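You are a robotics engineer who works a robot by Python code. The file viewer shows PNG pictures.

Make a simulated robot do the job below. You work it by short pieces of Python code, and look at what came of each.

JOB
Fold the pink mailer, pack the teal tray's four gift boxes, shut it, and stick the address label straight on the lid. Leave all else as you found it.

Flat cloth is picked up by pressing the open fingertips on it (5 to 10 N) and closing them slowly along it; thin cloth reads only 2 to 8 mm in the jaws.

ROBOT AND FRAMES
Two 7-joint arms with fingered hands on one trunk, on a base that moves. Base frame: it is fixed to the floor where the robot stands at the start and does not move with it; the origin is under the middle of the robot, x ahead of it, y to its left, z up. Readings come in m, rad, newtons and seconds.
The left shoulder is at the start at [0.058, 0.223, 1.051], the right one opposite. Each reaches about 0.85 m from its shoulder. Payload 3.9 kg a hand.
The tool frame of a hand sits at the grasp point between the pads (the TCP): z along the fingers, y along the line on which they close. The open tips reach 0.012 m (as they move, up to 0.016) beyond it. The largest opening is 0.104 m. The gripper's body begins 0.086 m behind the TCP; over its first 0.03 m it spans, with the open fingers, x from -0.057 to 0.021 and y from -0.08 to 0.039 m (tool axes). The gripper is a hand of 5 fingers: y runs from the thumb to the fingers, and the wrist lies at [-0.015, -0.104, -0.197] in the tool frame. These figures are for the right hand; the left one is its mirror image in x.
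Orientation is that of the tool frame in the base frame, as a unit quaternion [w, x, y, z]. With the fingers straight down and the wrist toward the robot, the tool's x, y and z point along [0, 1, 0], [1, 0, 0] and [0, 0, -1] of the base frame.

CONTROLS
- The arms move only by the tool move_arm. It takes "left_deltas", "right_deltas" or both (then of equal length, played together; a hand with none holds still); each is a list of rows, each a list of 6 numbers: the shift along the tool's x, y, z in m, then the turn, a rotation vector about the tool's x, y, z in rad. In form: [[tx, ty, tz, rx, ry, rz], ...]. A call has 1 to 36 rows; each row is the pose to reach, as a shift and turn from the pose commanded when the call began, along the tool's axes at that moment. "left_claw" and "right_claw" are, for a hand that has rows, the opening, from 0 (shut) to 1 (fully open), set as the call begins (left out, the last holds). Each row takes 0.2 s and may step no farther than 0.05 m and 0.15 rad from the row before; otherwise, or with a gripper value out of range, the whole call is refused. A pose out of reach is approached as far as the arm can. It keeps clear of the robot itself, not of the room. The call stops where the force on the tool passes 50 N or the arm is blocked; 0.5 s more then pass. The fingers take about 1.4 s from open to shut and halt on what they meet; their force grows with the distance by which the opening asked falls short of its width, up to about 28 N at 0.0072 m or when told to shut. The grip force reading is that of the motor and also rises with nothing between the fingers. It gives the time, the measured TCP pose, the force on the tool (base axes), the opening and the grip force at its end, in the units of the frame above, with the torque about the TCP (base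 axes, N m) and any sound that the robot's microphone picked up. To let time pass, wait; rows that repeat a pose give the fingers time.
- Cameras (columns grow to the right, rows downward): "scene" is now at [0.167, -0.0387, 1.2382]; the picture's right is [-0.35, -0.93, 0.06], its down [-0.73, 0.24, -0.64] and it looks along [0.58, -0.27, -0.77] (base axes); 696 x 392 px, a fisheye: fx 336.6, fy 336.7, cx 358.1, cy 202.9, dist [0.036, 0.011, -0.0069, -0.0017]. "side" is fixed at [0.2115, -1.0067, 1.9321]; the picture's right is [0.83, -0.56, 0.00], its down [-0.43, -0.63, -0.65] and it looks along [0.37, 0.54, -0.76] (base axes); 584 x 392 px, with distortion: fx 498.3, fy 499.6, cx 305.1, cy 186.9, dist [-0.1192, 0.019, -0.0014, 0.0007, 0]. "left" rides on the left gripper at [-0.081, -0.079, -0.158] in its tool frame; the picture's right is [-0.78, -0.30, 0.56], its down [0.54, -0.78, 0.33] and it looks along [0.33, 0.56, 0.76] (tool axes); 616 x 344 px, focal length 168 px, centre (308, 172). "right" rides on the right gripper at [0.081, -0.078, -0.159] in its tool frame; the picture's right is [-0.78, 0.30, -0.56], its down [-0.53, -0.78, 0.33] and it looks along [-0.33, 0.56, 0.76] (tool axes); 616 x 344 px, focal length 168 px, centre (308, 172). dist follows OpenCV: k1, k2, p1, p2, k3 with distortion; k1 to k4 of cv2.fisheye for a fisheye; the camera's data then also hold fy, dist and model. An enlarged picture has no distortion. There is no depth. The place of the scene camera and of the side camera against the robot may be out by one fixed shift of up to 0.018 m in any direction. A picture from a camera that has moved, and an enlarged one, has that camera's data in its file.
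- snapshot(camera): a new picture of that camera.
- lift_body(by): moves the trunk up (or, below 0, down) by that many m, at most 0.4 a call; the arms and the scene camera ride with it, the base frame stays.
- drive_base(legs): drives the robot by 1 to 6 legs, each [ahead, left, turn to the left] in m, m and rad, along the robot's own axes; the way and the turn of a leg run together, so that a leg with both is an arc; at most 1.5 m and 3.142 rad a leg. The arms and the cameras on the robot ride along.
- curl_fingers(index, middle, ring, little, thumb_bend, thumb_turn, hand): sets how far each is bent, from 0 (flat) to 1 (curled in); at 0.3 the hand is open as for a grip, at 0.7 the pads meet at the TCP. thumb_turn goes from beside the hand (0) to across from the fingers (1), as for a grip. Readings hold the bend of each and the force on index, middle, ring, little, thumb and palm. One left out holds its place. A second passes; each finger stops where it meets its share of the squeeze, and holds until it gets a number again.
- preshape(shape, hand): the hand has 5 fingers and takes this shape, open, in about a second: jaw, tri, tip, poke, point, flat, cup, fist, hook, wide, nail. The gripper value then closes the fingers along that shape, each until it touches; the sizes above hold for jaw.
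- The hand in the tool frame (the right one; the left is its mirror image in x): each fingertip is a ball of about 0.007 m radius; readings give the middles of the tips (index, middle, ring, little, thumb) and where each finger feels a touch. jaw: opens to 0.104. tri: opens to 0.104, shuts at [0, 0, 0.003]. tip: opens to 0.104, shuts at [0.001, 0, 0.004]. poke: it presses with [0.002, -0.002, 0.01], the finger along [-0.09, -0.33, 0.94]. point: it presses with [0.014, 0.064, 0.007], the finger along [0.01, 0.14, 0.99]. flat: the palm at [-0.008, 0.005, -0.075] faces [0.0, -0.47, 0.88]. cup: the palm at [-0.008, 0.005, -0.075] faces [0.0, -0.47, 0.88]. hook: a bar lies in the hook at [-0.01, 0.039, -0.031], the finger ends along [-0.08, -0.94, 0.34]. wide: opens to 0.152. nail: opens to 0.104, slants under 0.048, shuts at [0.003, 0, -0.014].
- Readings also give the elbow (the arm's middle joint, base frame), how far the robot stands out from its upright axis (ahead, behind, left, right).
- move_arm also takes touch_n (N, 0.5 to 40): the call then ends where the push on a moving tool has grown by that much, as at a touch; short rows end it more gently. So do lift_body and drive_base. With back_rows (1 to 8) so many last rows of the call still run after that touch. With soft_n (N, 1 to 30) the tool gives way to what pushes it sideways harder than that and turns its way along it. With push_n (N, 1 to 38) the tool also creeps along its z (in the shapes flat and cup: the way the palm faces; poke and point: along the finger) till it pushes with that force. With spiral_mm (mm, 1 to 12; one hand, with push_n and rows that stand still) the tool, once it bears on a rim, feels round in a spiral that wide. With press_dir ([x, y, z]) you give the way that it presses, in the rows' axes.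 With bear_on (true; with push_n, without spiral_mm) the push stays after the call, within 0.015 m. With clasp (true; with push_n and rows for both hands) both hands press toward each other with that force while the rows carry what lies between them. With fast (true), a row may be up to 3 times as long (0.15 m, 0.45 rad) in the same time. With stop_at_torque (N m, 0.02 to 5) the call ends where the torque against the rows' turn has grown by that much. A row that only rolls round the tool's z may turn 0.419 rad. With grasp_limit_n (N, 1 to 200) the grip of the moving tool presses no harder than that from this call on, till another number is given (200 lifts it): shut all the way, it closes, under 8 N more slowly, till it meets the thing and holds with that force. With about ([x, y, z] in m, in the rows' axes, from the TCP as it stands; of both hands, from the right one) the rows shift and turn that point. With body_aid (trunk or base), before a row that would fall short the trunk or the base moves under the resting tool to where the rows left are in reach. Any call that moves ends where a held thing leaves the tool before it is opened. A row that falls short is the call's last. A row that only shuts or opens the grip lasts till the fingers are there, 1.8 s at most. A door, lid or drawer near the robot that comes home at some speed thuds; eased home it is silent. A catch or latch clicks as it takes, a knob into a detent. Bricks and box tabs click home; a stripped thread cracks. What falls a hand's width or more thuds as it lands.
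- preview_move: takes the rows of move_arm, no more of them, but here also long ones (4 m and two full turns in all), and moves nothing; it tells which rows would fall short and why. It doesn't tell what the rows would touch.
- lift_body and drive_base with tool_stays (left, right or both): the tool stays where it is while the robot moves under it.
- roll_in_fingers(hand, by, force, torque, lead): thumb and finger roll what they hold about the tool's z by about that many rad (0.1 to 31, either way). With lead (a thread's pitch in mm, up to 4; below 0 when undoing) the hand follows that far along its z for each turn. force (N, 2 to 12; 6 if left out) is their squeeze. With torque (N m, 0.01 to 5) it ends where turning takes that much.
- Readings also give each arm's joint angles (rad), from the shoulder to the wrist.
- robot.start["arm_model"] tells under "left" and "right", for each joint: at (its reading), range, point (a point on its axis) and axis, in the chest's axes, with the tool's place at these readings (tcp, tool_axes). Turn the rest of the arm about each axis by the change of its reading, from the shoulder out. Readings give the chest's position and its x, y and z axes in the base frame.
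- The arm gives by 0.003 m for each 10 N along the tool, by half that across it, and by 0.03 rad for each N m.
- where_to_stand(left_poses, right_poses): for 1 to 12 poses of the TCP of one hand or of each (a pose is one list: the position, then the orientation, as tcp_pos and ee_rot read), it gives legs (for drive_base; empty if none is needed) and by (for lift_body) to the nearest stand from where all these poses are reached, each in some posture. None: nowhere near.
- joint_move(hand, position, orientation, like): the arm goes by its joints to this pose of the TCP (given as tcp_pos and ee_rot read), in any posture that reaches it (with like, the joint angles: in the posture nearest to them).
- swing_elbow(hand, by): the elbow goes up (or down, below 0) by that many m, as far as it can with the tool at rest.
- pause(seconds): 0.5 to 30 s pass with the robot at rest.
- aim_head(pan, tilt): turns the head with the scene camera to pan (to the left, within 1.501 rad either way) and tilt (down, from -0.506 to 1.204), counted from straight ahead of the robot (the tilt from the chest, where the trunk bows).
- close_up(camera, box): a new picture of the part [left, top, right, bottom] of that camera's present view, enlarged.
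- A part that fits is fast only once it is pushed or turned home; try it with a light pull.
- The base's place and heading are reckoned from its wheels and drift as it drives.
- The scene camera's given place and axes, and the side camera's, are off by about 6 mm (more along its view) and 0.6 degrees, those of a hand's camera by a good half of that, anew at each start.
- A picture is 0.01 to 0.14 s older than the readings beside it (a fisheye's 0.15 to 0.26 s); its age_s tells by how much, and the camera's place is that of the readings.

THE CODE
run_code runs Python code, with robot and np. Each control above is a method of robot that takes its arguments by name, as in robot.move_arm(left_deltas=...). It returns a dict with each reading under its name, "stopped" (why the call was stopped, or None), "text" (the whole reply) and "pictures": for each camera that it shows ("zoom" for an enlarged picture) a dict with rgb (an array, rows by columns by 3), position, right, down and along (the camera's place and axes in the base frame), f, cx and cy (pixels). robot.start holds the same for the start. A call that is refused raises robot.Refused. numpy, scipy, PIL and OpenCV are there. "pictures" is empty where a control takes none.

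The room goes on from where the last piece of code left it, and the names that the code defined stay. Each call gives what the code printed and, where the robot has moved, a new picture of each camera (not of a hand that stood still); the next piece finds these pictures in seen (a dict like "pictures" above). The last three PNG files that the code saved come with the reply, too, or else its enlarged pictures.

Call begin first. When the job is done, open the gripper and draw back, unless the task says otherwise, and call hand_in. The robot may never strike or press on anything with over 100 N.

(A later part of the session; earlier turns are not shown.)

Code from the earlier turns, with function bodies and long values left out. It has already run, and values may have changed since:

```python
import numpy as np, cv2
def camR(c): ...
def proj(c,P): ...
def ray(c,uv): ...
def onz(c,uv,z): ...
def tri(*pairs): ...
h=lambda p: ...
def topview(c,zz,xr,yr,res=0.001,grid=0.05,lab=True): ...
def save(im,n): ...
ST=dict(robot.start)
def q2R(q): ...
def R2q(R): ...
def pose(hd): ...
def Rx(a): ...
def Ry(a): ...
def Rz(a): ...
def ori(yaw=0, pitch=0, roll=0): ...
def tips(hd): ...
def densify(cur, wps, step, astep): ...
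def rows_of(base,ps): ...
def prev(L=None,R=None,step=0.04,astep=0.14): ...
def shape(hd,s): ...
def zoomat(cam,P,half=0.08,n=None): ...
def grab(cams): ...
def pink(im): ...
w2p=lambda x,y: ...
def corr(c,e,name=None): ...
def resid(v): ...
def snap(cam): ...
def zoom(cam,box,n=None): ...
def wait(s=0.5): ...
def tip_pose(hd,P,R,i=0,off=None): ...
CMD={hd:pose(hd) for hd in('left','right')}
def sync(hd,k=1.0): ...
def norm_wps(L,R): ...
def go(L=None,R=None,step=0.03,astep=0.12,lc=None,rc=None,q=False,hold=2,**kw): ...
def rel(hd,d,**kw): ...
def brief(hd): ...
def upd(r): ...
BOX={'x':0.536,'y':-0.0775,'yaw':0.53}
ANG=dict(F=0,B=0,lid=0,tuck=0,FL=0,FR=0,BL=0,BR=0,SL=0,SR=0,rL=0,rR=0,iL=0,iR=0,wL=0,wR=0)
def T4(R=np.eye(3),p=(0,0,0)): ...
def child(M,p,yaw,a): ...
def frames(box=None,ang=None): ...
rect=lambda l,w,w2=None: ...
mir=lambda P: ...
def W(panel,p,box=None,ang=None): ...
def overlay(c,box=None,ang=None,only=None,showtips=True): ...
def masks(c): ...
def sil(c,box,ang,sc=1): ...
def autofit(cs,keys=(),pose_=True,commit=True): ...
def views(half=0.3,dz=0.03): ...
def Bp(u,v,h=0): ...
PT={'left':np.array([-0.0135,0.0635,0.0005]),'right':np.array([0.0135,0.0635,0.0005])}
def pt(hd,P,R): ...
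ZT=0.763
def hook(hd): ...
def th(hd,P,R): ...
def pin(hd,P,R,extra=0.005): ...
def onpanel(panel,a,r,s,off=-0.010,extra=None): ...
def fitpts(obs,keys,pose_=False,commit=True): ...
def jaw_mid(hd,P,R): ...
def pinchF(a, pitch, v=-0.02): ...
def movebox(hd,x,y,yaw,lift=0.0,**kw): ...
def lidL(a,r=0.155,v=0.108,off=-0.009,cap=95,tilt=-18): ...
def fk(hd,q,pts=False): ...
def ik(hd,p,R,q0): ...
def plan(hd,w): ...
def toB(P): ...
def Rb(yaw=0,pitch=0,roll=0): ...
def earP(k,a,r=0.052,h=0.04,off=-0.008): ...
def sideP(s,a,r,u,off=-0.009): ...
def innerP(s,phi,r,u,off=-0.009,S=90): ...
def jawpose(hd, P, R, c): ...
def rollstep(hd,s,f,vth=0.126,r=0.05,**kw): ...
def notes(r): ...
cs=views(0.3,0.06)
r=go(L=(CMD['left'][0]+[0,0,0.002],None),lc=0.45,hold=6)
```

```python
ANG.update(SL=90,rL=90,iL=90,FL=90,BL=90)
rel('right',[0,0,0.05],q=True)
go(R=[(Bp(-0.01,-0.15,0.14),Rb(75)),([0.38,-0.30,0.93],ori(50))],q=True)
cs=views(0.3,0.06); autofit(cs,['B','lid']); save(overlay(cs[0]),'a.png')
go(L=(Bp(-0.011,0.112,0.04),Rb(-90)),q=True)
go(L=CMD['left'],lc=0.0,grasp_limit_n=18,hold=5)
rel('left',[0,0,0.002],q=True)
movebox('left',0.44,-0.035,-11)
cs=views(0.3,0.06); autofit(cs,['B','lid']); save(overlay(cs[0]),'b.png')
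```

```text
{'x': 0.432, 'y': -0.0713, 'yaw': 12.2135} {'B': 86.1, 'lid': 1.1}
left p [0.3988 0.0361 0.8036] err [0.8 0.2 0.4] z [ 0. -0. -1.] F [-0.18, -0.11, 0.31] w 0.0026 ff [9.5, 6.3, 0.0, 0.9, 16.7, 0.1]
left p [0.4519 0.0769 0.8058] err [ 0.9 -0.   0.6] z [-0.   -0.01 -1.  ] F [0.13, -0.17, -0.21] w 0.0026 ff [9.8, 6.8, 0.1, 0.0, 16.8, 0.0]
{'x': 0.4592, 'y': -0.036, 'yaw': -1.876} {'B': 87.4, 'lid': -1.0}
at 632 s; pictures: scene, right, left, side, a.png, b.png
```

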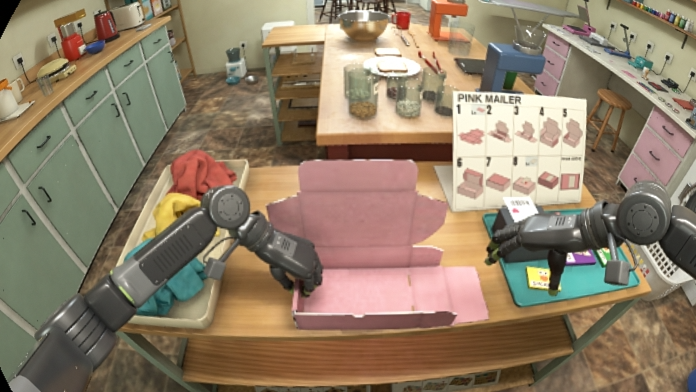

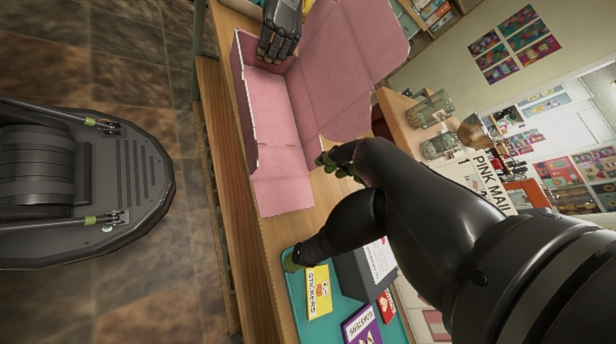

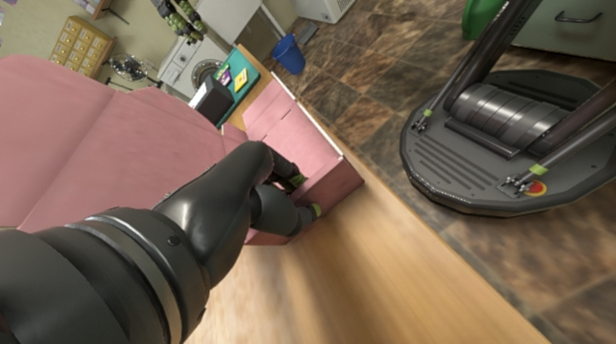

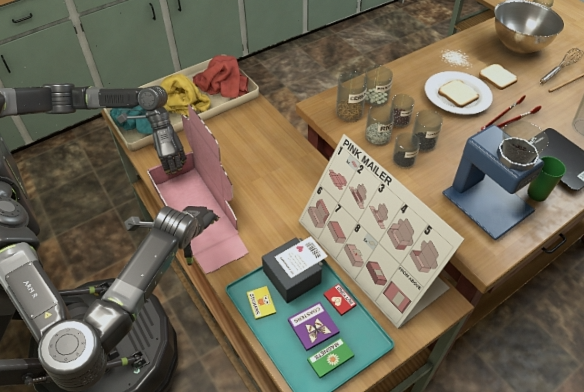

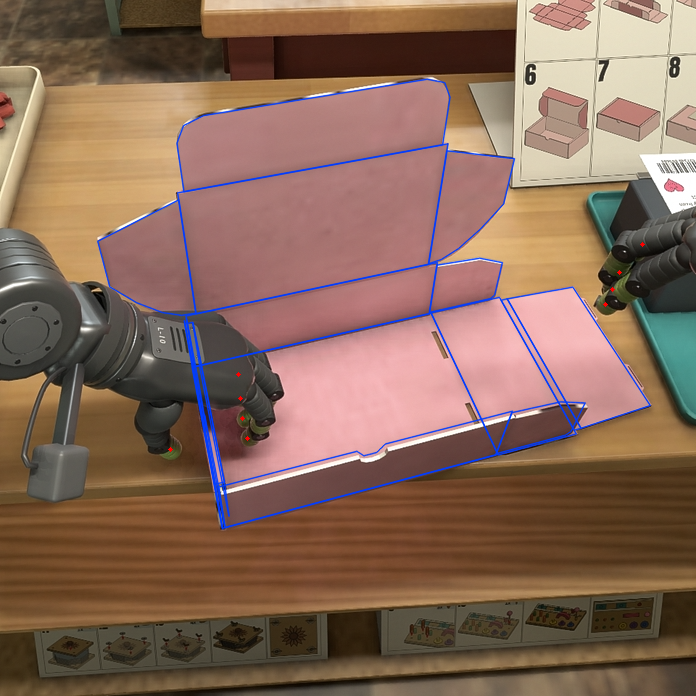

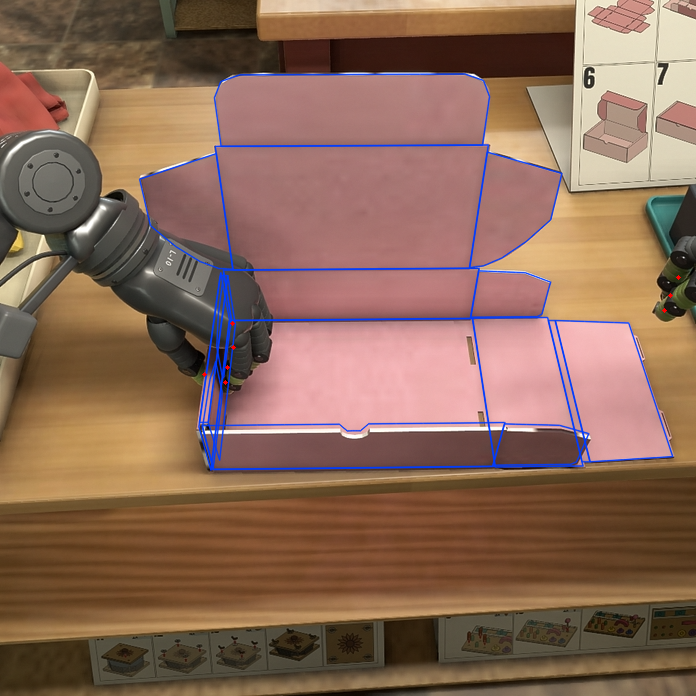

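```python
rel('left',[0,0,-0.002],q=True)
go(L=CMD['left'],lc=0.6,hold=5,q=True)
cs=views(0.3,0.06); autofit(cs,['B','lid'])
def pinL():
    Rl=Rb(-86,-2); p,_=jaw_mid('left',Bp(0.005,0.047,0.006),Rl)
    go(L=([p[0],p[1],ZT+0.035],Rl),lc=1.0,q=True)
    pin('left',[p[0],p[1],ZT],Rl,extra=0.007); print(ST.get('left_touch'))
pinL()
shape('right','point'); wait(0.6)
Rr=Rb(28,3)
w=[pt('right',Bp(0.05,-0.23,0.12),Rr),pt('right',Bp(0.095,-0.205,0.06),Rr),pt('right',Bp(0.095,-0.205,0.028),Rr),pt('right',Bp(0.095,-0.170,0.028),Rr)]
plan('right',w+[pt('right',earP('BR',120),Rr)])
```

```text
{'x': 0.4576, 'y': -0.0353, 'yaw': -2.2861} {'B': 86.7, 'lid': 0.2}
STOPPED: stopped in row 7 (left hand): the force on the tool changed by as much as was asked; the commanded pose now lies on the row's line, as far along as the tool got
left p [0.4527 0.0693 0.7743] err [ 1.7 -1.8  4.9] z [ 0.01  0.01 -1.  ] F [-0.15, 2.76, 9.87] w 0.095 ff [0.0, 10.4, 0.0, 0.0, 0.0, 0.1]
[None, [0.0075, 0.0609, 0.0105], None, None, None]
[ 0.75  1.3  -0.92  2.    1.14 -0.8   0.26] err 0.000 0.00 elbow [ 0.1  -0.53  1.1 ] wrist [ 0.35  -0.37   1.072]
[ 0.75  1.08 -0.98  1.78  1.02 -0.78  0.23] err 0.000 0.00 elbow [ 0.14 -0.5   1.05] wrist [ 0.396 -0.347  1.012]
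[ 0.71  1.04 -1.    1.72  0.99 -0.71  0.22] err 0.000 0.00 elbow [ 0.14 -0.5   1.04] wrist [ 0.396 -0.347  0.98 ]
[ 0.71  0.97 -1.    1.76  0.88 -0.78  0.32] err 0.000 0.00 elbow [ 0.15 -0.48  1.03] wrist [ 0.398 -0.312  0.98 ]
[ 0.61  0.92 -0.98  2.06  0.58 -0.99  0.63] err 0.000 0.00 elbow [ 0.15 -0.47  1.  ] wrist [ 0.331 -0.233  0.994]
at 646 s; pictures: scene, right, left, side, 623_zoom.png, 625_zoom.png
```

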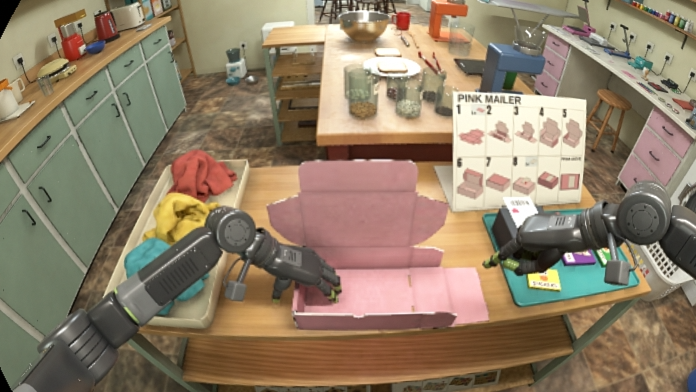

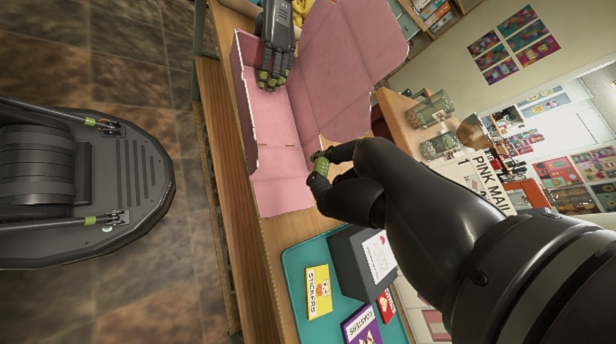

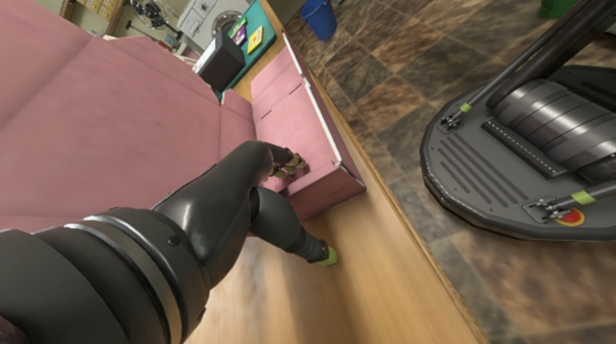

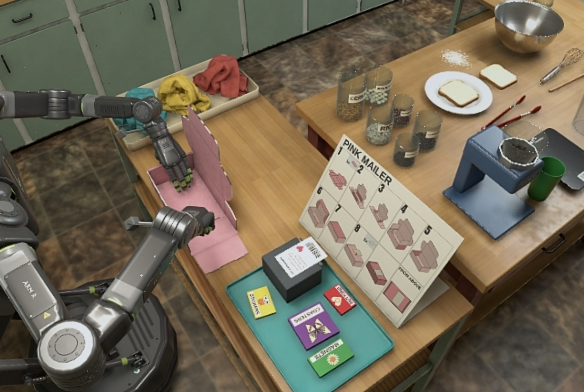

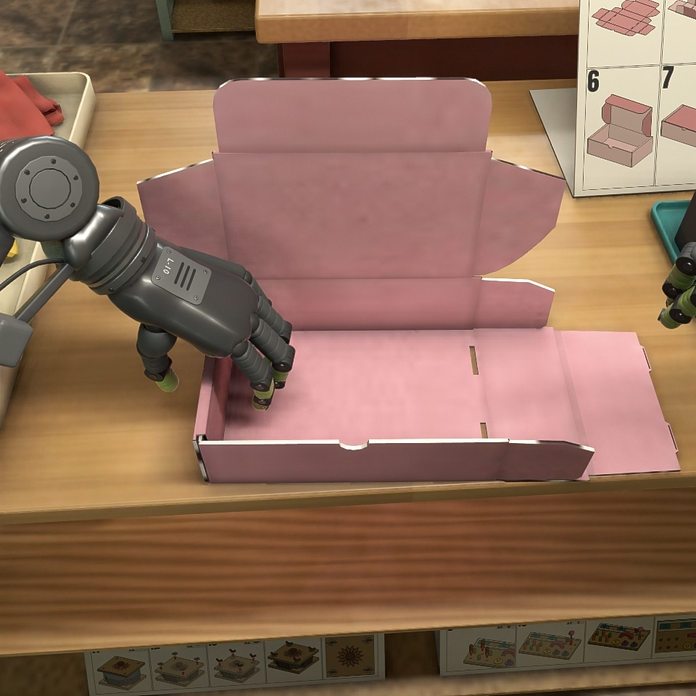

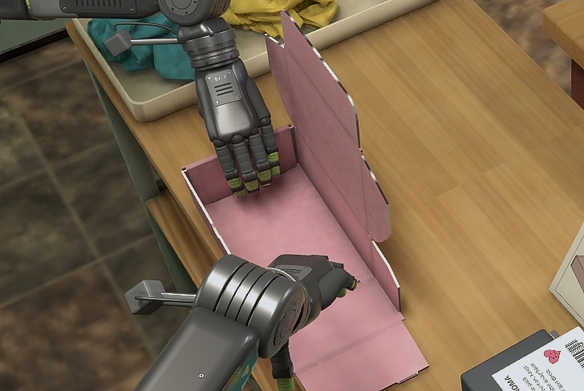

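```python
rel('left',[0,0,-0.002],q=True)
Rr=Rb(40,3)
w=[pt('right',Bp(0.05,-0.24,0.12),Rr),pt('right',Bp(0.095,-0.21,0.07),Rr),pt('right',Bp(0.095,-0.205,0.032),Rr),pt('right',Bp(0.095,-0.170,0.032),Rr)]
go(R=w,step=0.015)
r=go(R=[pt('right',earP('BR',a,r=0.055,h=0.03),Rr) for a in range(0,121,10)],step=0.006,hold=3,touch_n=4.5); print(ST.get('right_touch'))
ANG['BR']=120; cs=views(0.25,0.05); save(overlay(cs[0]),'a.png')
if not r['stopped']:
    go(R=[pt('right',earP('BR',a,r=0.055,h=0.03),Rr) for a in range(110,59,-10)]+[pt('right',Bp(0.02,-0.18,0.10),Rr)],step=0.012,hold=3)
    ANG['BR']=88; cs=views(0.25,0.05); save(overlay(cs[0]),'b.png')
```

```text
right p [ 0.5045 -0.2562  0.7909] err [ 0.5  1.6 -0.9] z [ 0.05  0.03 -1.  ] F [0.2, -0.39, 0.1] w 0.0001 ff [0.1, 0.1, 0.0, 0.1, 0.0, 0.0]
right p [ 0.4345 -0.1781  0.796 ] err [ 0.4 -0.1  2.9] z [ 0.05  0.03 -1.  ] F [0.04, -0.74, 0.1] w 0.0957 ff [0.7, 0.1, 0.0, 0.1, 0.0, 0.0]
[[0.019, 0.0674, -0.0017], None, None, None, None]
right p [ 0.4289 -0.2652  0.8593] err [ 0.3  0.2 -0.6] z [ 0.05  0.03 -1.  ] F [-0.27, 0.28, 0.02] w 0.0 ff [0.0, 0.1, 0.0, 0.0, 0.0, 0.0]
at 667 s; pictures: scene, right, side, a.png, b.png
```

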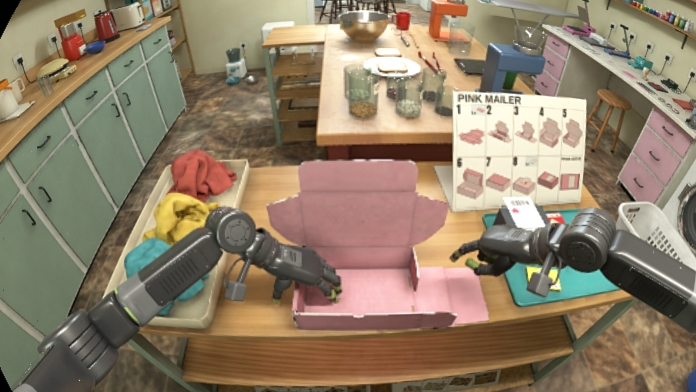

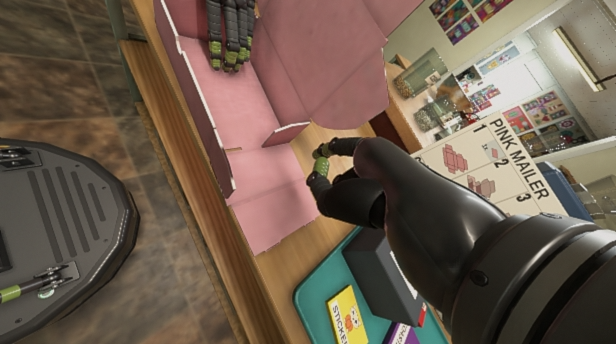

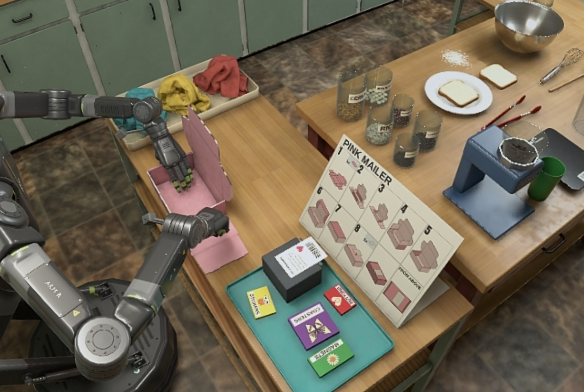

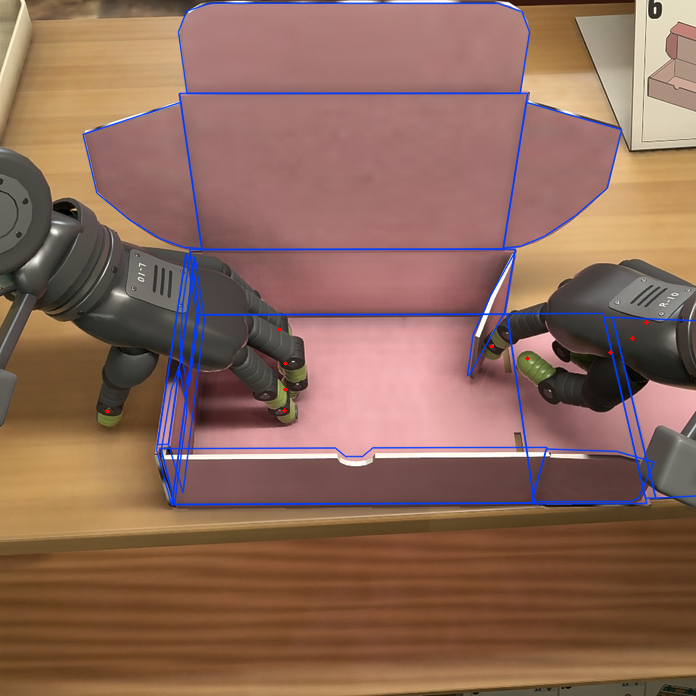

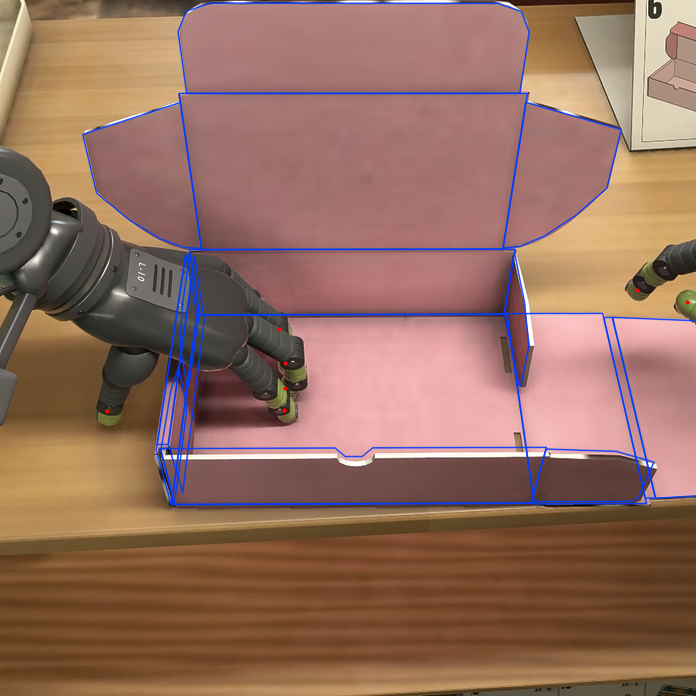

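```python
ANG['F']=89.5
Rr=Rb(68,5)
w=[pt('right',Bp(-0.02,-0.21,0.10),Rr),pt('right',Bp(-0.094,-0.21,0.08),Rr),pt('right',Bp(-0.094,-0.20,0.025),Rr),pt('right',Bp(-0.094,-0.170,0.025),Rr)]
prev(R=w)
go(R=w,step=0.02)
r=go(R=[pt('right',earP('FR',a,r=0.055,h=0.025),Rr) for a in list(range(0,111,10))+[119]],step=0.006,hold=3,touch_n=4.5); print(ST.get('right_touch'))
ANG['FR']=119; cs=views(0.25,0.05); save(overlay(cs[0]),'a.png')
if not r['stopped']:
    go(R=[pt('right',earP('FR',a,r=0.055,h=0.025),Rr) for a in range(110,59,-10)]+[pt('right',Bp(-0.03,-0.2,0.06),Rr),pt('right',Bp(-0.02,-0.22,0.12),Rr)],step=0.012,hold=3)
    ANG['FR']=86; cs=views(0.25,0.05); save(overlay(cs[0]),'b.png')
```

```text
every row is in reach
right fingertips at the last pose, as now bent (base frame): [[0.356, -0.201, 0.79], [0.347, -0.279, 0.842], [0.36, -0.288, 0.845], [0.371, -0.294, 0.85], [0.34, -0.231, 0.814]]
right p [ 0.3446 -0.2645  0.7837] err [1.  0.1 0.5] z [ 0.04  0.08 -1.  ] F [-0.12, -0.49, -0.08] w 0.0 ff [0.0, 0.0, 0.0, 0.0, 0.0, 0.0]
right p [ 0.4204 -0.1913  0.7845] err [ 0.5 -0.3  1.1] z [ 0.04  0.08 -1.  ] F [0.33, -0.73, -0.05] w 0.0 ff [0.9, 0.0, 0.0, 0.1, 0.1, 0.0]
[[0.0193, 0.0676, 0.0053], None, None, None, None]
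right p [ 0.4139 -0.3189  0.8795] err [-0.8 -0.9  1.1] z [ 0.04  0.08 -1.  ] F [-0.04, -0.01, 0.18] w 0.0 ff [0.1, 0.1, 0.1, 0.1, 0.0, 0.1]
at 688 s; pictures: scene, right, side, a.png, b.png
```

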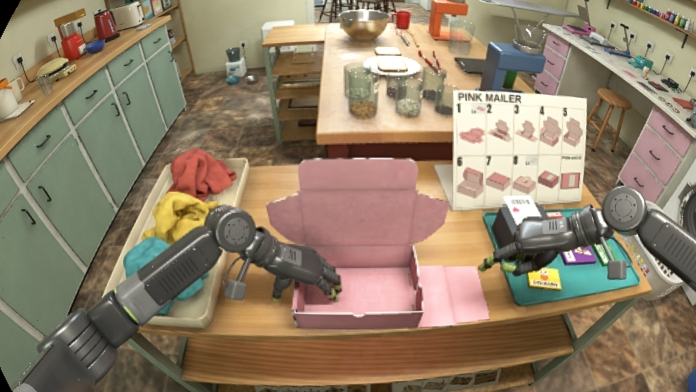

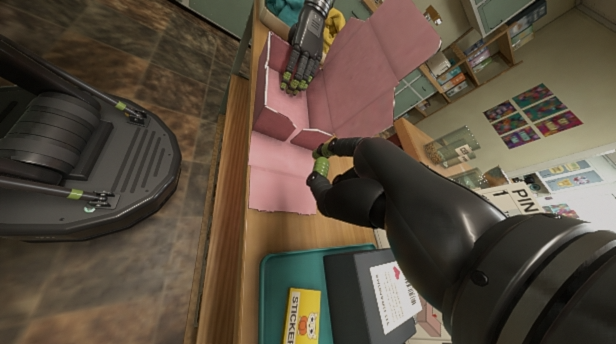

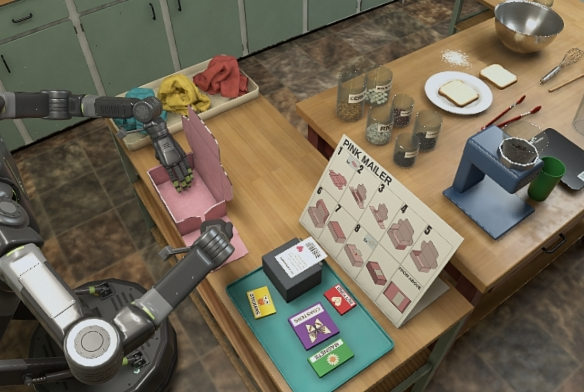

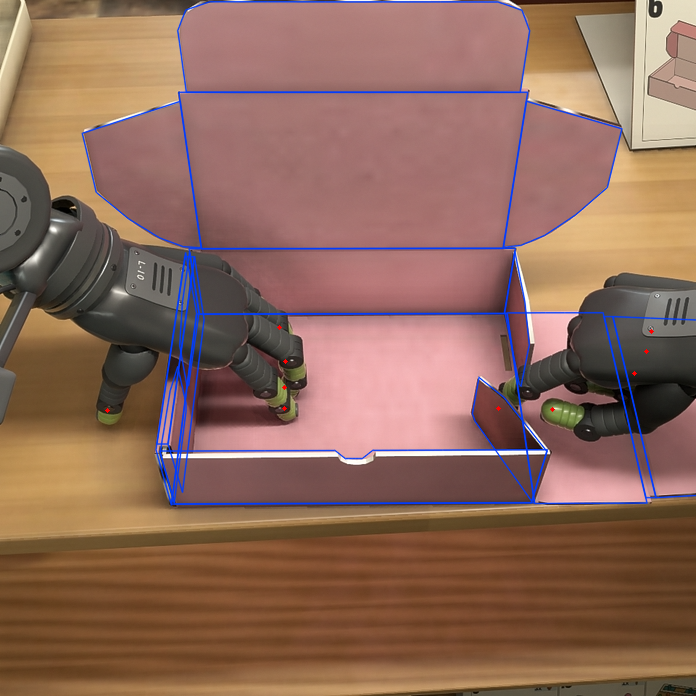

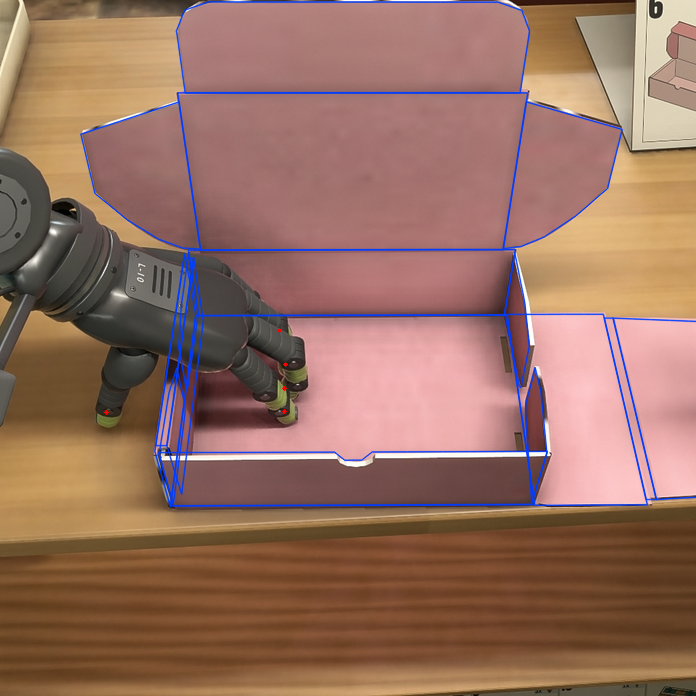

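```python
rel('left',[0,0,0.006],step=0.002)
Rr=Rb(25,0)
P0=Bp(0.085,-0.235,0.004); C=Bp(0.005,0.047,0.004)
go(R=[pt('right',P0+[0,0,0.06],Rr),pt('right',P0+[0,0,0.012],Rr)],q=True)
go(R=pt('right',P0+[0,0,-0.01],Rr),step=0.002,touch_n=2); zt=(CMD['right'][0]+CMD['right'][1]@PT['right'])[2]; P0[2]=C[2]=zt+0.0003; print(zt)
go(R=[pt('right',C+Rz(-a)@(P0-C),Rr) for a in np.linspace(0,15.5,10)],step=0.005)
rel('right',[0.005,0,0.07],q=True)
BOX.update(x=0.447,yaw=-15); cs=views(0.3,0.06); autofit(cs,['B','lid']); save(overlay(cs[0]),'a.png'); print(Bp(-0.03,-0.252),toB(tips('left')))
```

```text
left p [0.4513 0.068  0.7768] err [ 0.3 -3.1  3.4] z [ 0.    0.02 -1.  ] F [0.51, 0.64, 4.96] w 0.0962 ff [0.0, 4.9, 0.1, 0.0, 0.0, 0.0]
STOPPED: stopped in row 9 (right hand): the force on the tool changed by as much as was asked; the commanded pose now lies on the row's line, as far along as the tool got
right p [ 0.4813 -0.3099  0.7657] err [0. 0. 0.] z [-0. -0. -1.] F [-0.1, 0.43, 1.05] w 0.0961 ff [0.9, 0.1, 0.1, 0.0, 0.1, 0.1]
0.7650792426520383
right p [ 0.4028 -0.319   0.7672] err [ 1.7 -0.5  1.3] z [-0.  0. -1.] F [0.23, -0.08, 0.61] w 0.0961 ff [0.5, 0.0, 0.0, 0.0, 0.0, 0.1]
{'x': 0.4437, 'y': -0.0296, 'yaw': -14.5563} {'B': 85.9, 'lid': 1.1}
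[ 0.3513 -0.266   0.763 ] [[-0.006   0.0392  0.0079]
 [ 0.0106  0.0436  0.0069]
 [ 0.0276  0.0472  0.0107]
 [ 0.0417  0.0544  0.029 ]
 [-0.0332  0.1542  0.0123]]
at 705 s; pictures: scene, right, side, a.png
```

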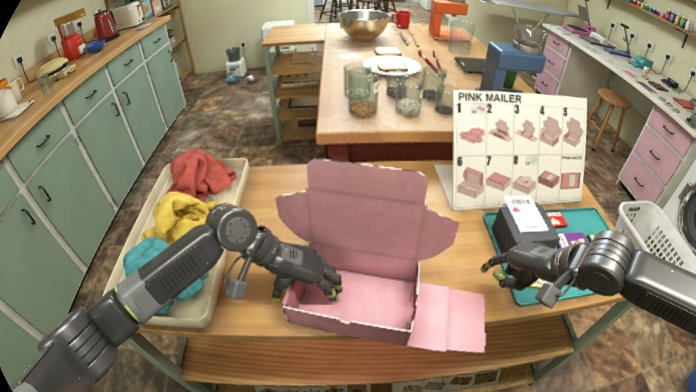

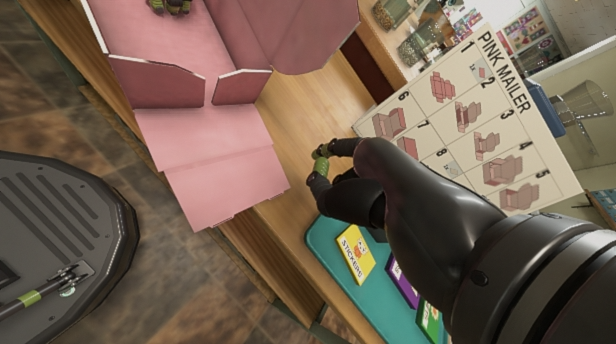

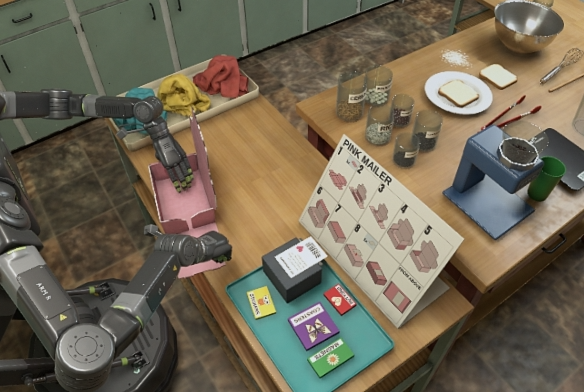

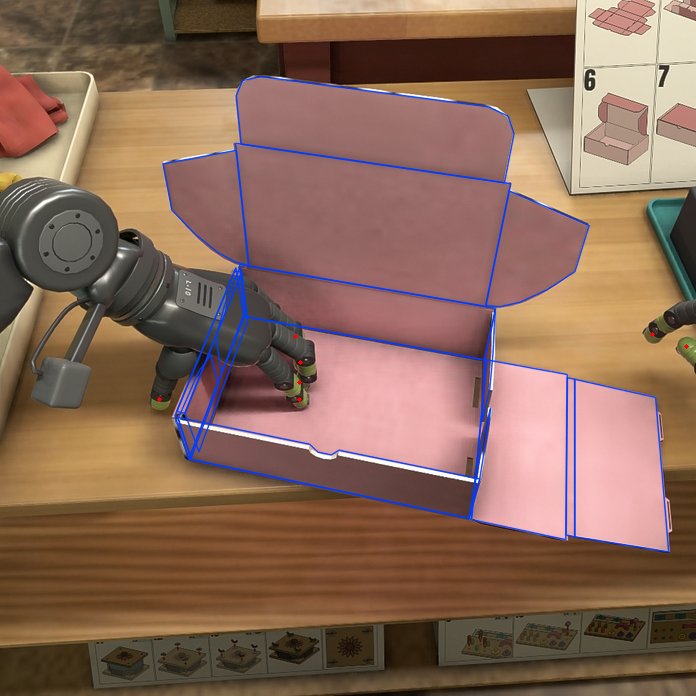

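```python
rel('left',[0,0,-0.007],step=0.002,hold=3)
Rr=Rb(90,16)
go(R=th('right',Bp(-0.033,-0.285,0.10),Rr),q=True)
hook('right')
w=[th('right',Bp(-0.033,-0.285,0.04),Rr),th('right',Bp(-0.033,-0.285,-0.015),Rr),th('right',Bp(-0.033,-0.252,-0.015),Rr)]
plan('right',w+[th('right',sideP('R',90,0.136,-0.033),Rr)])
r=go(R=w,step=0.01); print(tips('right')[4])
if not r['stopped']:
    r=go(R=[th('right',sideP('R',a,0.136,-0.033),Rr) for a in range(0,61,5)],step=0.008,hold=3,touch_n=5); print(ST.get('right_touch'))
ANG.update(SR=53,rR=6,iR=6); cs=views(0.3,0.06); save(overlay(cs[0]),'a.png')
```

```text
left p [0.4524 0.067  0.7744] err [ 1.4 -4.1  8. ] z [ 0.01  0.   -1.  ] F [-0.35, 1.6, 10.14] w 0.0957 ff [0.0, 9.8, 0.1, 0.0, 0.0, 0.0]
[[0.0071, 0.0027, -0.027], [-0.0089, -0.0043, -0.0472], [-0.0243, -0.0066, -0.0562], [-0.036, -0.008, -0.0619], [0.0008, -0.0311, -0.0153]]
[ 0.46  1.3  -0.92  1.82  2.22 -0.75 -1.46] err 0.000 0.00 elbow [ 0.07 -0.53  1.08] wrist [ 0.325 -0.419  0.959]
[ 0.4   1.2  -0.94  1.68  2.22 -0.74 -1.58] err 0.000 0.00 elbow [ 0.08 -0.52  1.05] wrist [ 0.325 -0.419  0.904]
[ 0.46  1.14 -0.99  1.72  2.12 -0.69 -1.47] err 0.000 0.00 elbow [ 0.09 -0.51  1.04] wrist [ 0.333 -0.387  0.904]
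[ 0.87  1.01 -1.06  2.03  1.64 -0.77 -0.59] err 0.000 0.00 elbow [ 0.17 -0.49  1.05] wrist [ 0.365 -0.263  1.055]
right p [ 0.3594 -0.2338  0.7437] err [ 1.5 -0.5  0.3] z [ 0.07  0.26 -0.96] F [-0.2, 0.26, 0.01] w 0.0243 ff [0.1, 0.1, 0.0, 0.1, 0.1, 0.0]
[ 0.35   -0.2666  0.7499]
right p [ 0.3718 -0.1736  0.8715] err [-0.8  0.3 -0.1] z [ 0.07  0.27 -0.96] F [-0.04, -0.66, -0.68] w 0.0245 ff [0.0, 0.1, 0.0, 0.0, 0.8, 0.0]
[None, None, None, None, [0.0007, -0.0229, -0.0153]]
at 730 s; pictures: scene, right, side, a.png
```

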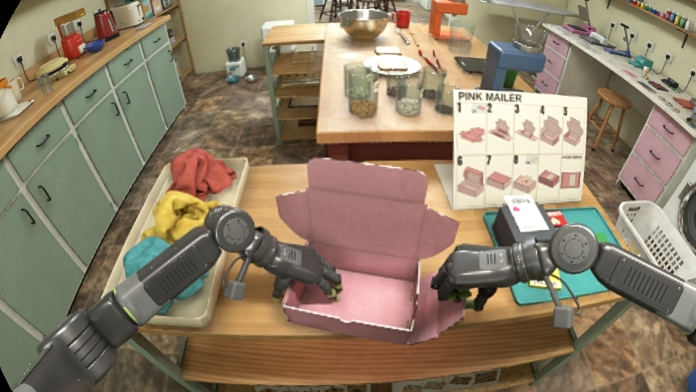

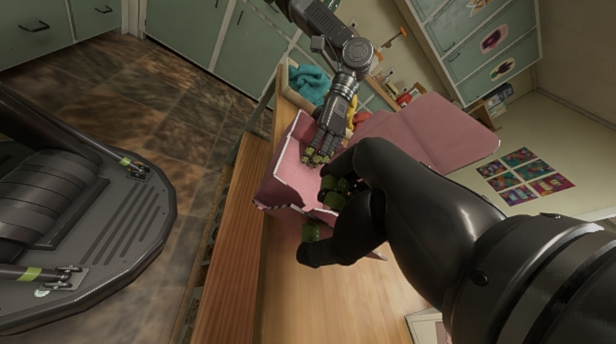

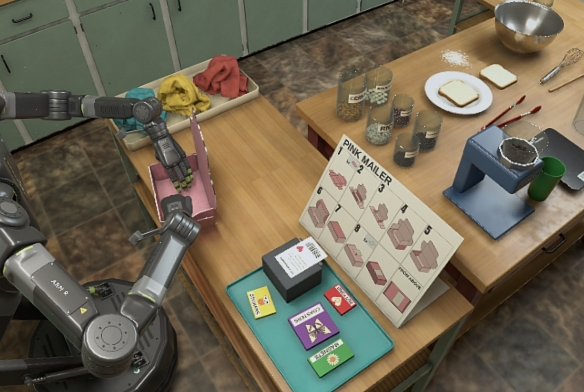

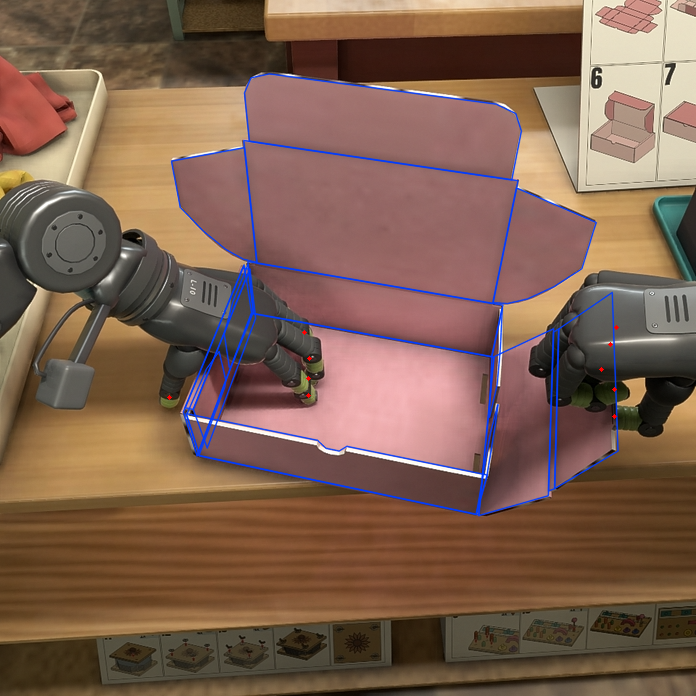

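```python
r=go(R=[th('right',sideP('R',a,0.136,-0.03),Rr) for a in range(65,91,5)]+[th('right',innerP('R',f,0.057,-0.03),Rr) for f in range(10,51,10)],step=0.006,hold=3,touch_n=5); print(ST.get('right_touch'),ST['left_finger forces'])
c=zoomat('left',Bp(0,-0.11,0.07),0.1,'c.png')
if not r['stopped']:
    r=go(R=[th('right',innerP('R',f,0.055,-0.03),Rr) for f in range(60,96,7)],step=0.006,hold=3,touch_n=5)
    go(R=[th('right',innerP('R',f,0.055,-0.03),Rr) for f in range(85,39,-15)]+[th('right',Bp(-0.03,-0.13,0.15),Rr),th('right',Bp(-0.03,-0.19,0.17),Rr)],step=0.012,hold=3)
ANG.update(SR=67,rR=30,iR=25); cs=views(0.27,0.06); autofit(cs,['SR','rR','B']); save(overlay(cs[0]),'a.png')
```

```text
right p [ 0.4039 -0.0639  0.8797] err [-0.9 -1.9  0.5] z [ 0.07  0.26 -0.96] F [-0.48, -1.73, 0.54] w 0.0248 ff [0.0, 0.1, 0.0, 0.0, 1.6, 0.0]
[None, None, None, None, [-0.0017, -0.0261, -0.0063]] [0.0, 9.8, 0.1, 0.1, 0.0, 0.1]
right p [ 0.4073 -0.0441  0.8398] err [-2.4 -1.3  1.4] z [ 0.07  0.26 -0.96] F [0.13, 0.05, 1.63] w 0.0244 ff [0.0, 0.0, 0.0, 0.0, 1.7, 0.1]
right p [ 0.3753 -0.1775  0.9297] err [-0.3 -2.5  1. ] z [ 0.07  0.26 -0.96] F [-0.33, 0.09, 0.14] w 0.0245 ff [0.0, 0.1, 0.0, 0.0, 0.0, 0.0]
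{'x': 0.4436, 'y': -0.0288, 'yaw': -14.8028} {'SR': 66.5, 'rR': 29.3, 'B': 85.6}
at 749 s; pictures: scene, right, side, c.png, a.png
```

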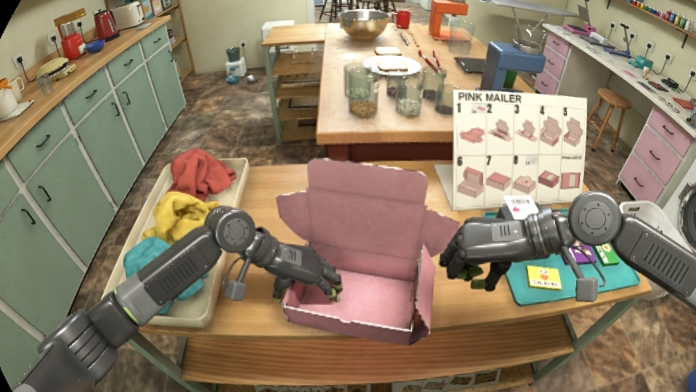

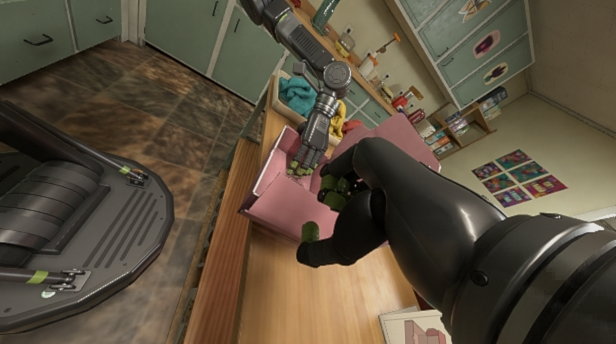

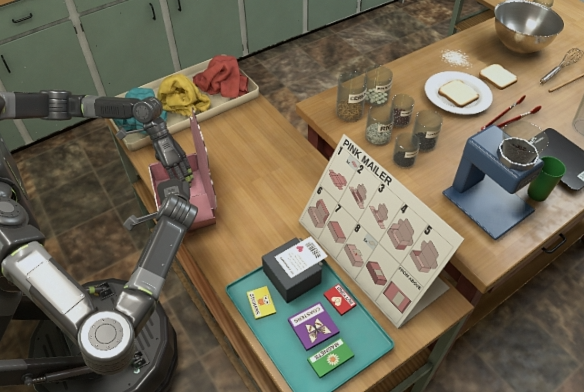

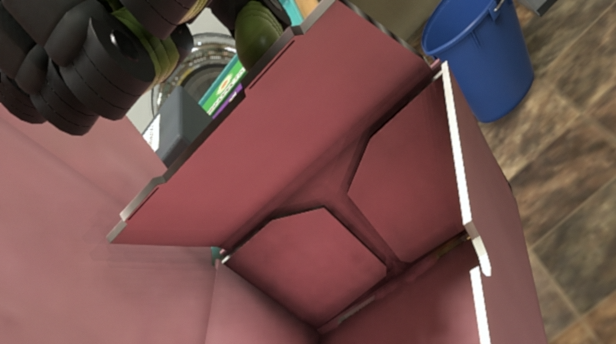

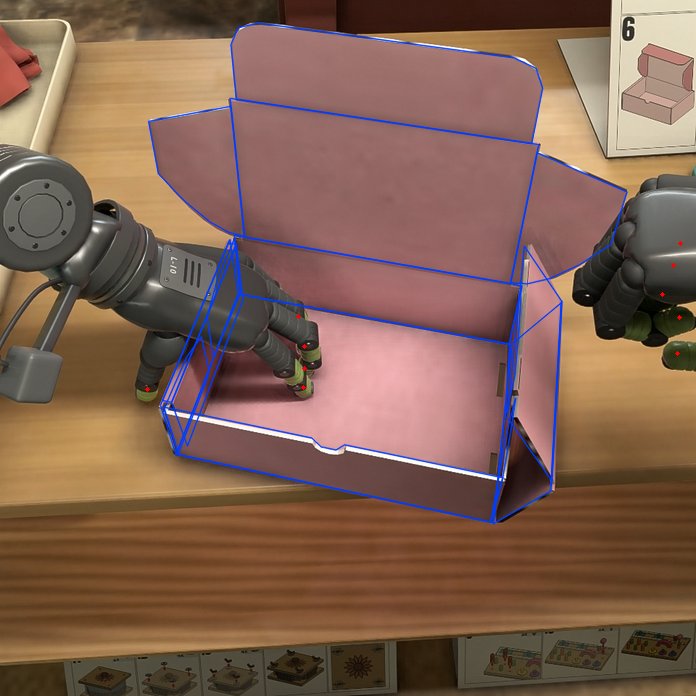

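```python
rel('right',[0,0,0.02],q=True)
shape('right','jaw'); go(R=CMD['right'],rc=0.53,hold=4,q=True,grasp_limit_n=200)
Rr=Rb(90,0)
w=[jawpose('right',innerP('R',40,0.05,0,-0.03,S=67),Rr,0.53),jawpose('right',innerP('R',55,0.05,0,S=67),Rr,0.53)]
w+=[jawpose('right',innerP('R',f,0.05,0,S=S),Rr,0.53) for f,S in [(58,75),(62,83),(70,90),(80,90),(90,90),(100,90),(110,90),(120,90)]]
go(R=w[0],step=0.015,q=True)
r=go(R=w[1:],step=0.006,hold=3,touch_n=7); print(ST.get('right_touch')); print(toB(tips('right'))[[1,4]])
c=zoomat('left',Bp(0,-0.11,0.05),0.1,'b.png')
if not r['stopped']:
    for f in (130,140,150,160): rollstep('right','R',f,vth=0.129)
ANG.update(SR=90,rR=80,iR=80); cs=views(0.2,0.05); save(overlay(cs[0]),'a.png')
c=zoomat('left',Bp(0,-0.11,0.04),0.1,'c.png')
```

```text
right p [ 0.4075 -0.117   0.8246] err [-0.9  1.9  0.1] z [ 0.  0. -1.] F [0.24, 0.09, 1.46] w 0.0557 ff [0.0, 1.5, 0.1, 0.0, 0.1, 0.0]
[None, [-0.0111, 0.0354, 0.0117], None, None, None]
[[-0.0013 -0.0587  0.0577]
 [-0.0124 -0.1304  0.0586]]
right p [ 0.4083 -0.1186  0.8175] err [-0.   0.7  1.5] z [ 0.  0. -1.] F [0.1, 0.32, 2.1] w 0.0501 ff [0.0, 1.4, 0.0, 0.1, 0.0, 0.0]
   130 0.47 [[-0.0006, -0.0635, 0.0507], [-0.011, -0.128, 0.0514]]
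right p [ 0.4078 -0.1195  0.8079] err [ 0.1  2.1 -0.3] z [ 0.  0. -1.] F [0.4, 1.16, 2.36] w 0.0442 ff [0.6, 1.7, 0.0, 0.0, 0.0, 0.0]
   140 0.42 [[-0.0005, -0.0672, 0.0414], [-0.0111, -0.1269, 0.0413]]
right p [ 0.4072 -0.1228  0.8025] err [0.3 1.7 1.1] z [ 0.  0. -1.] F [0.96, 0.45, 2.42] w 0.0337 ff [1.2, 0.4, 0.4, 0.0, 0.8, 0.1]
   150 0.37 [[-0.0004, -0.0749, 0.0354], [-0.0112, -0.1237, 0.0359]]
right p [ 0.4058 -0.1271  0.7954] err [-0.2  0.9 -0.3] z [ 0.  0. -1.] F [0.17, -0.57, 2.51] w 0.0296 ff [1.6, 0.3, 0.0, 0.0, 0.9, 0.0]
   160 0.3 [[-0.0003, -0.0826, 0.0296], [-0.0114, -0.1251, 0.0307]]
at 774 s; pictures: scene, right, side, b.png, a.png, c.png
```

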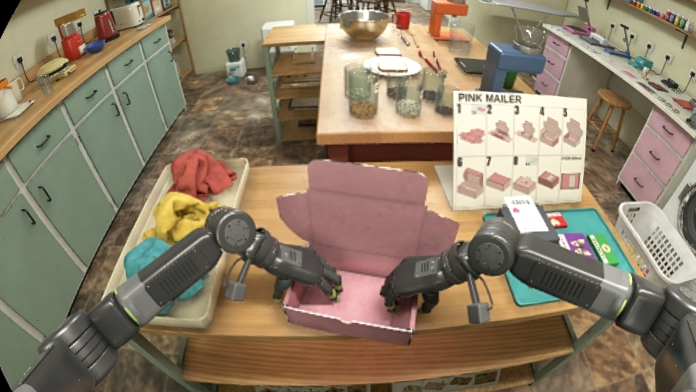

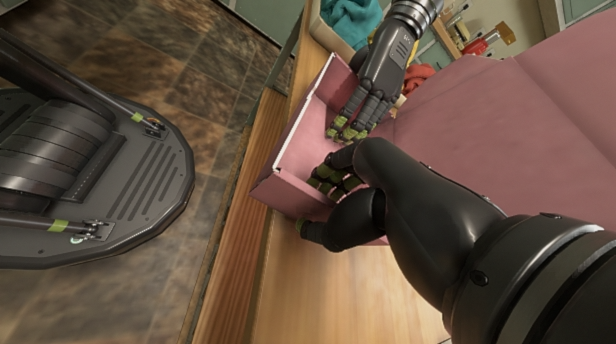

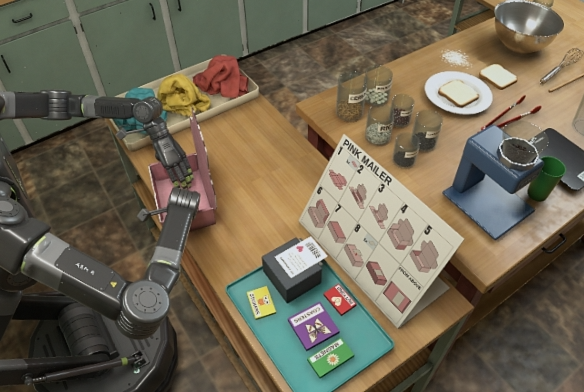

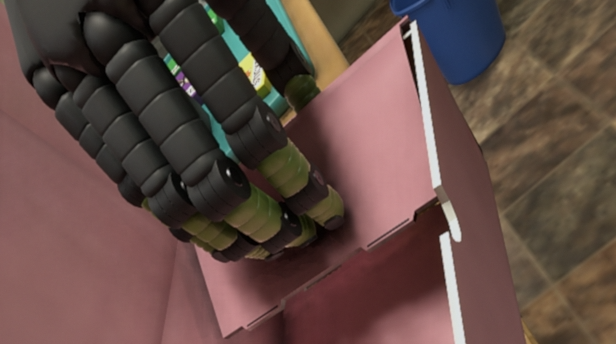

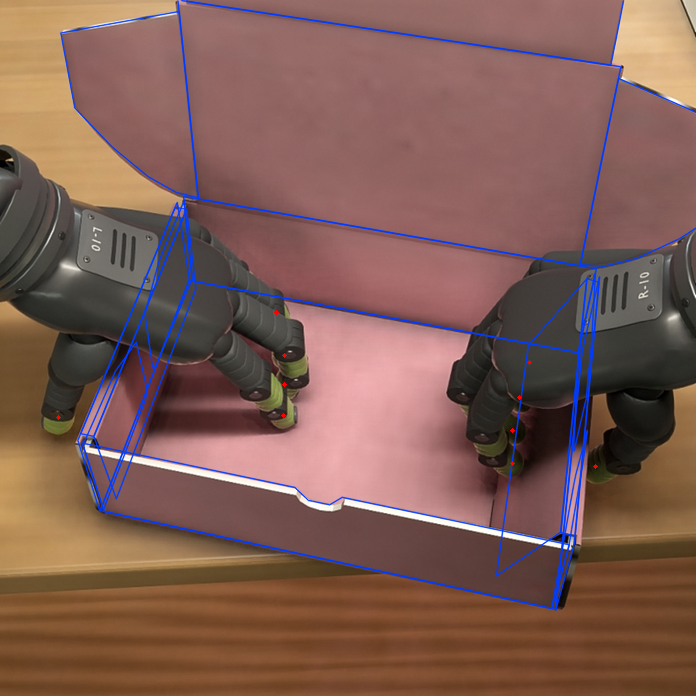

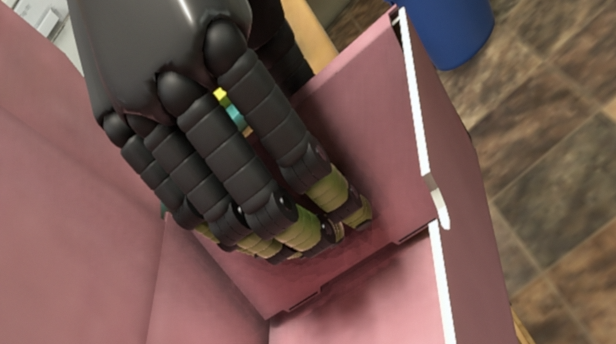

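```python
r=go(R=(Bp(-0.011,-0.107,0.028),Rr),rc=0.19,step=0.003,hold=4); print(toB(tips('right'))[[1,4]])
r=go(R=(Bp(-0.011,-0.111,0.028),Rr),rc=0.0,step=0.003,hold=10); print(toB(tips('right'))[[1,4]],ST.get('right_touch'))
c=zoomat('left',Bp(0,-0.11,0.03),0.09,'b.png')
wait(1.0); brief('right')
```

```text
right p [ 0.4063 -0.1285  0.7928] err [0.7 0.9 1.8] z [ 0.  0. -1.] F [-0.7, -2.87, 2.86] w 0.0231 ff [3.3, 1.2, 1.0, 0.0, 7.2, 0.0]
[[ 0.0006 -0.0879  0.0269]
 [-0.0107 -0.1221  0.0286]]
right p [ 0.4063 -0.1322  0.7936] err [1.7 1.1 2.6] z [ 0.  0. -1.] F [1.42, -1.29, 3.28] w 0.0185 ff [12.1, 5.1, 2.4, 0.0, 20.9, 0.0]
[[ 0.0018 -0.0939  0.0283]
 [-0.0095 -0.1214  0.0286]] [[0.0067, 0.0107, 0.0043], [-0.0114, 0.0111, 0.0023], [-0.0264, 0.0103, 0.0001], None, [-0.0001, -0.0086, 0.0018]]
right p [ 0.4054 -0.1337  0.792 ] err [ 0.8 -0.4  1. ] z [ 0.  0. -1.] F [0.61, -3.67, 3.47] w 0.0168 ff [10.7, 4.8, 1.4, 0.1, 20.4, 0.0]
at 783 s; pictures: scene, right, side, b.png
```

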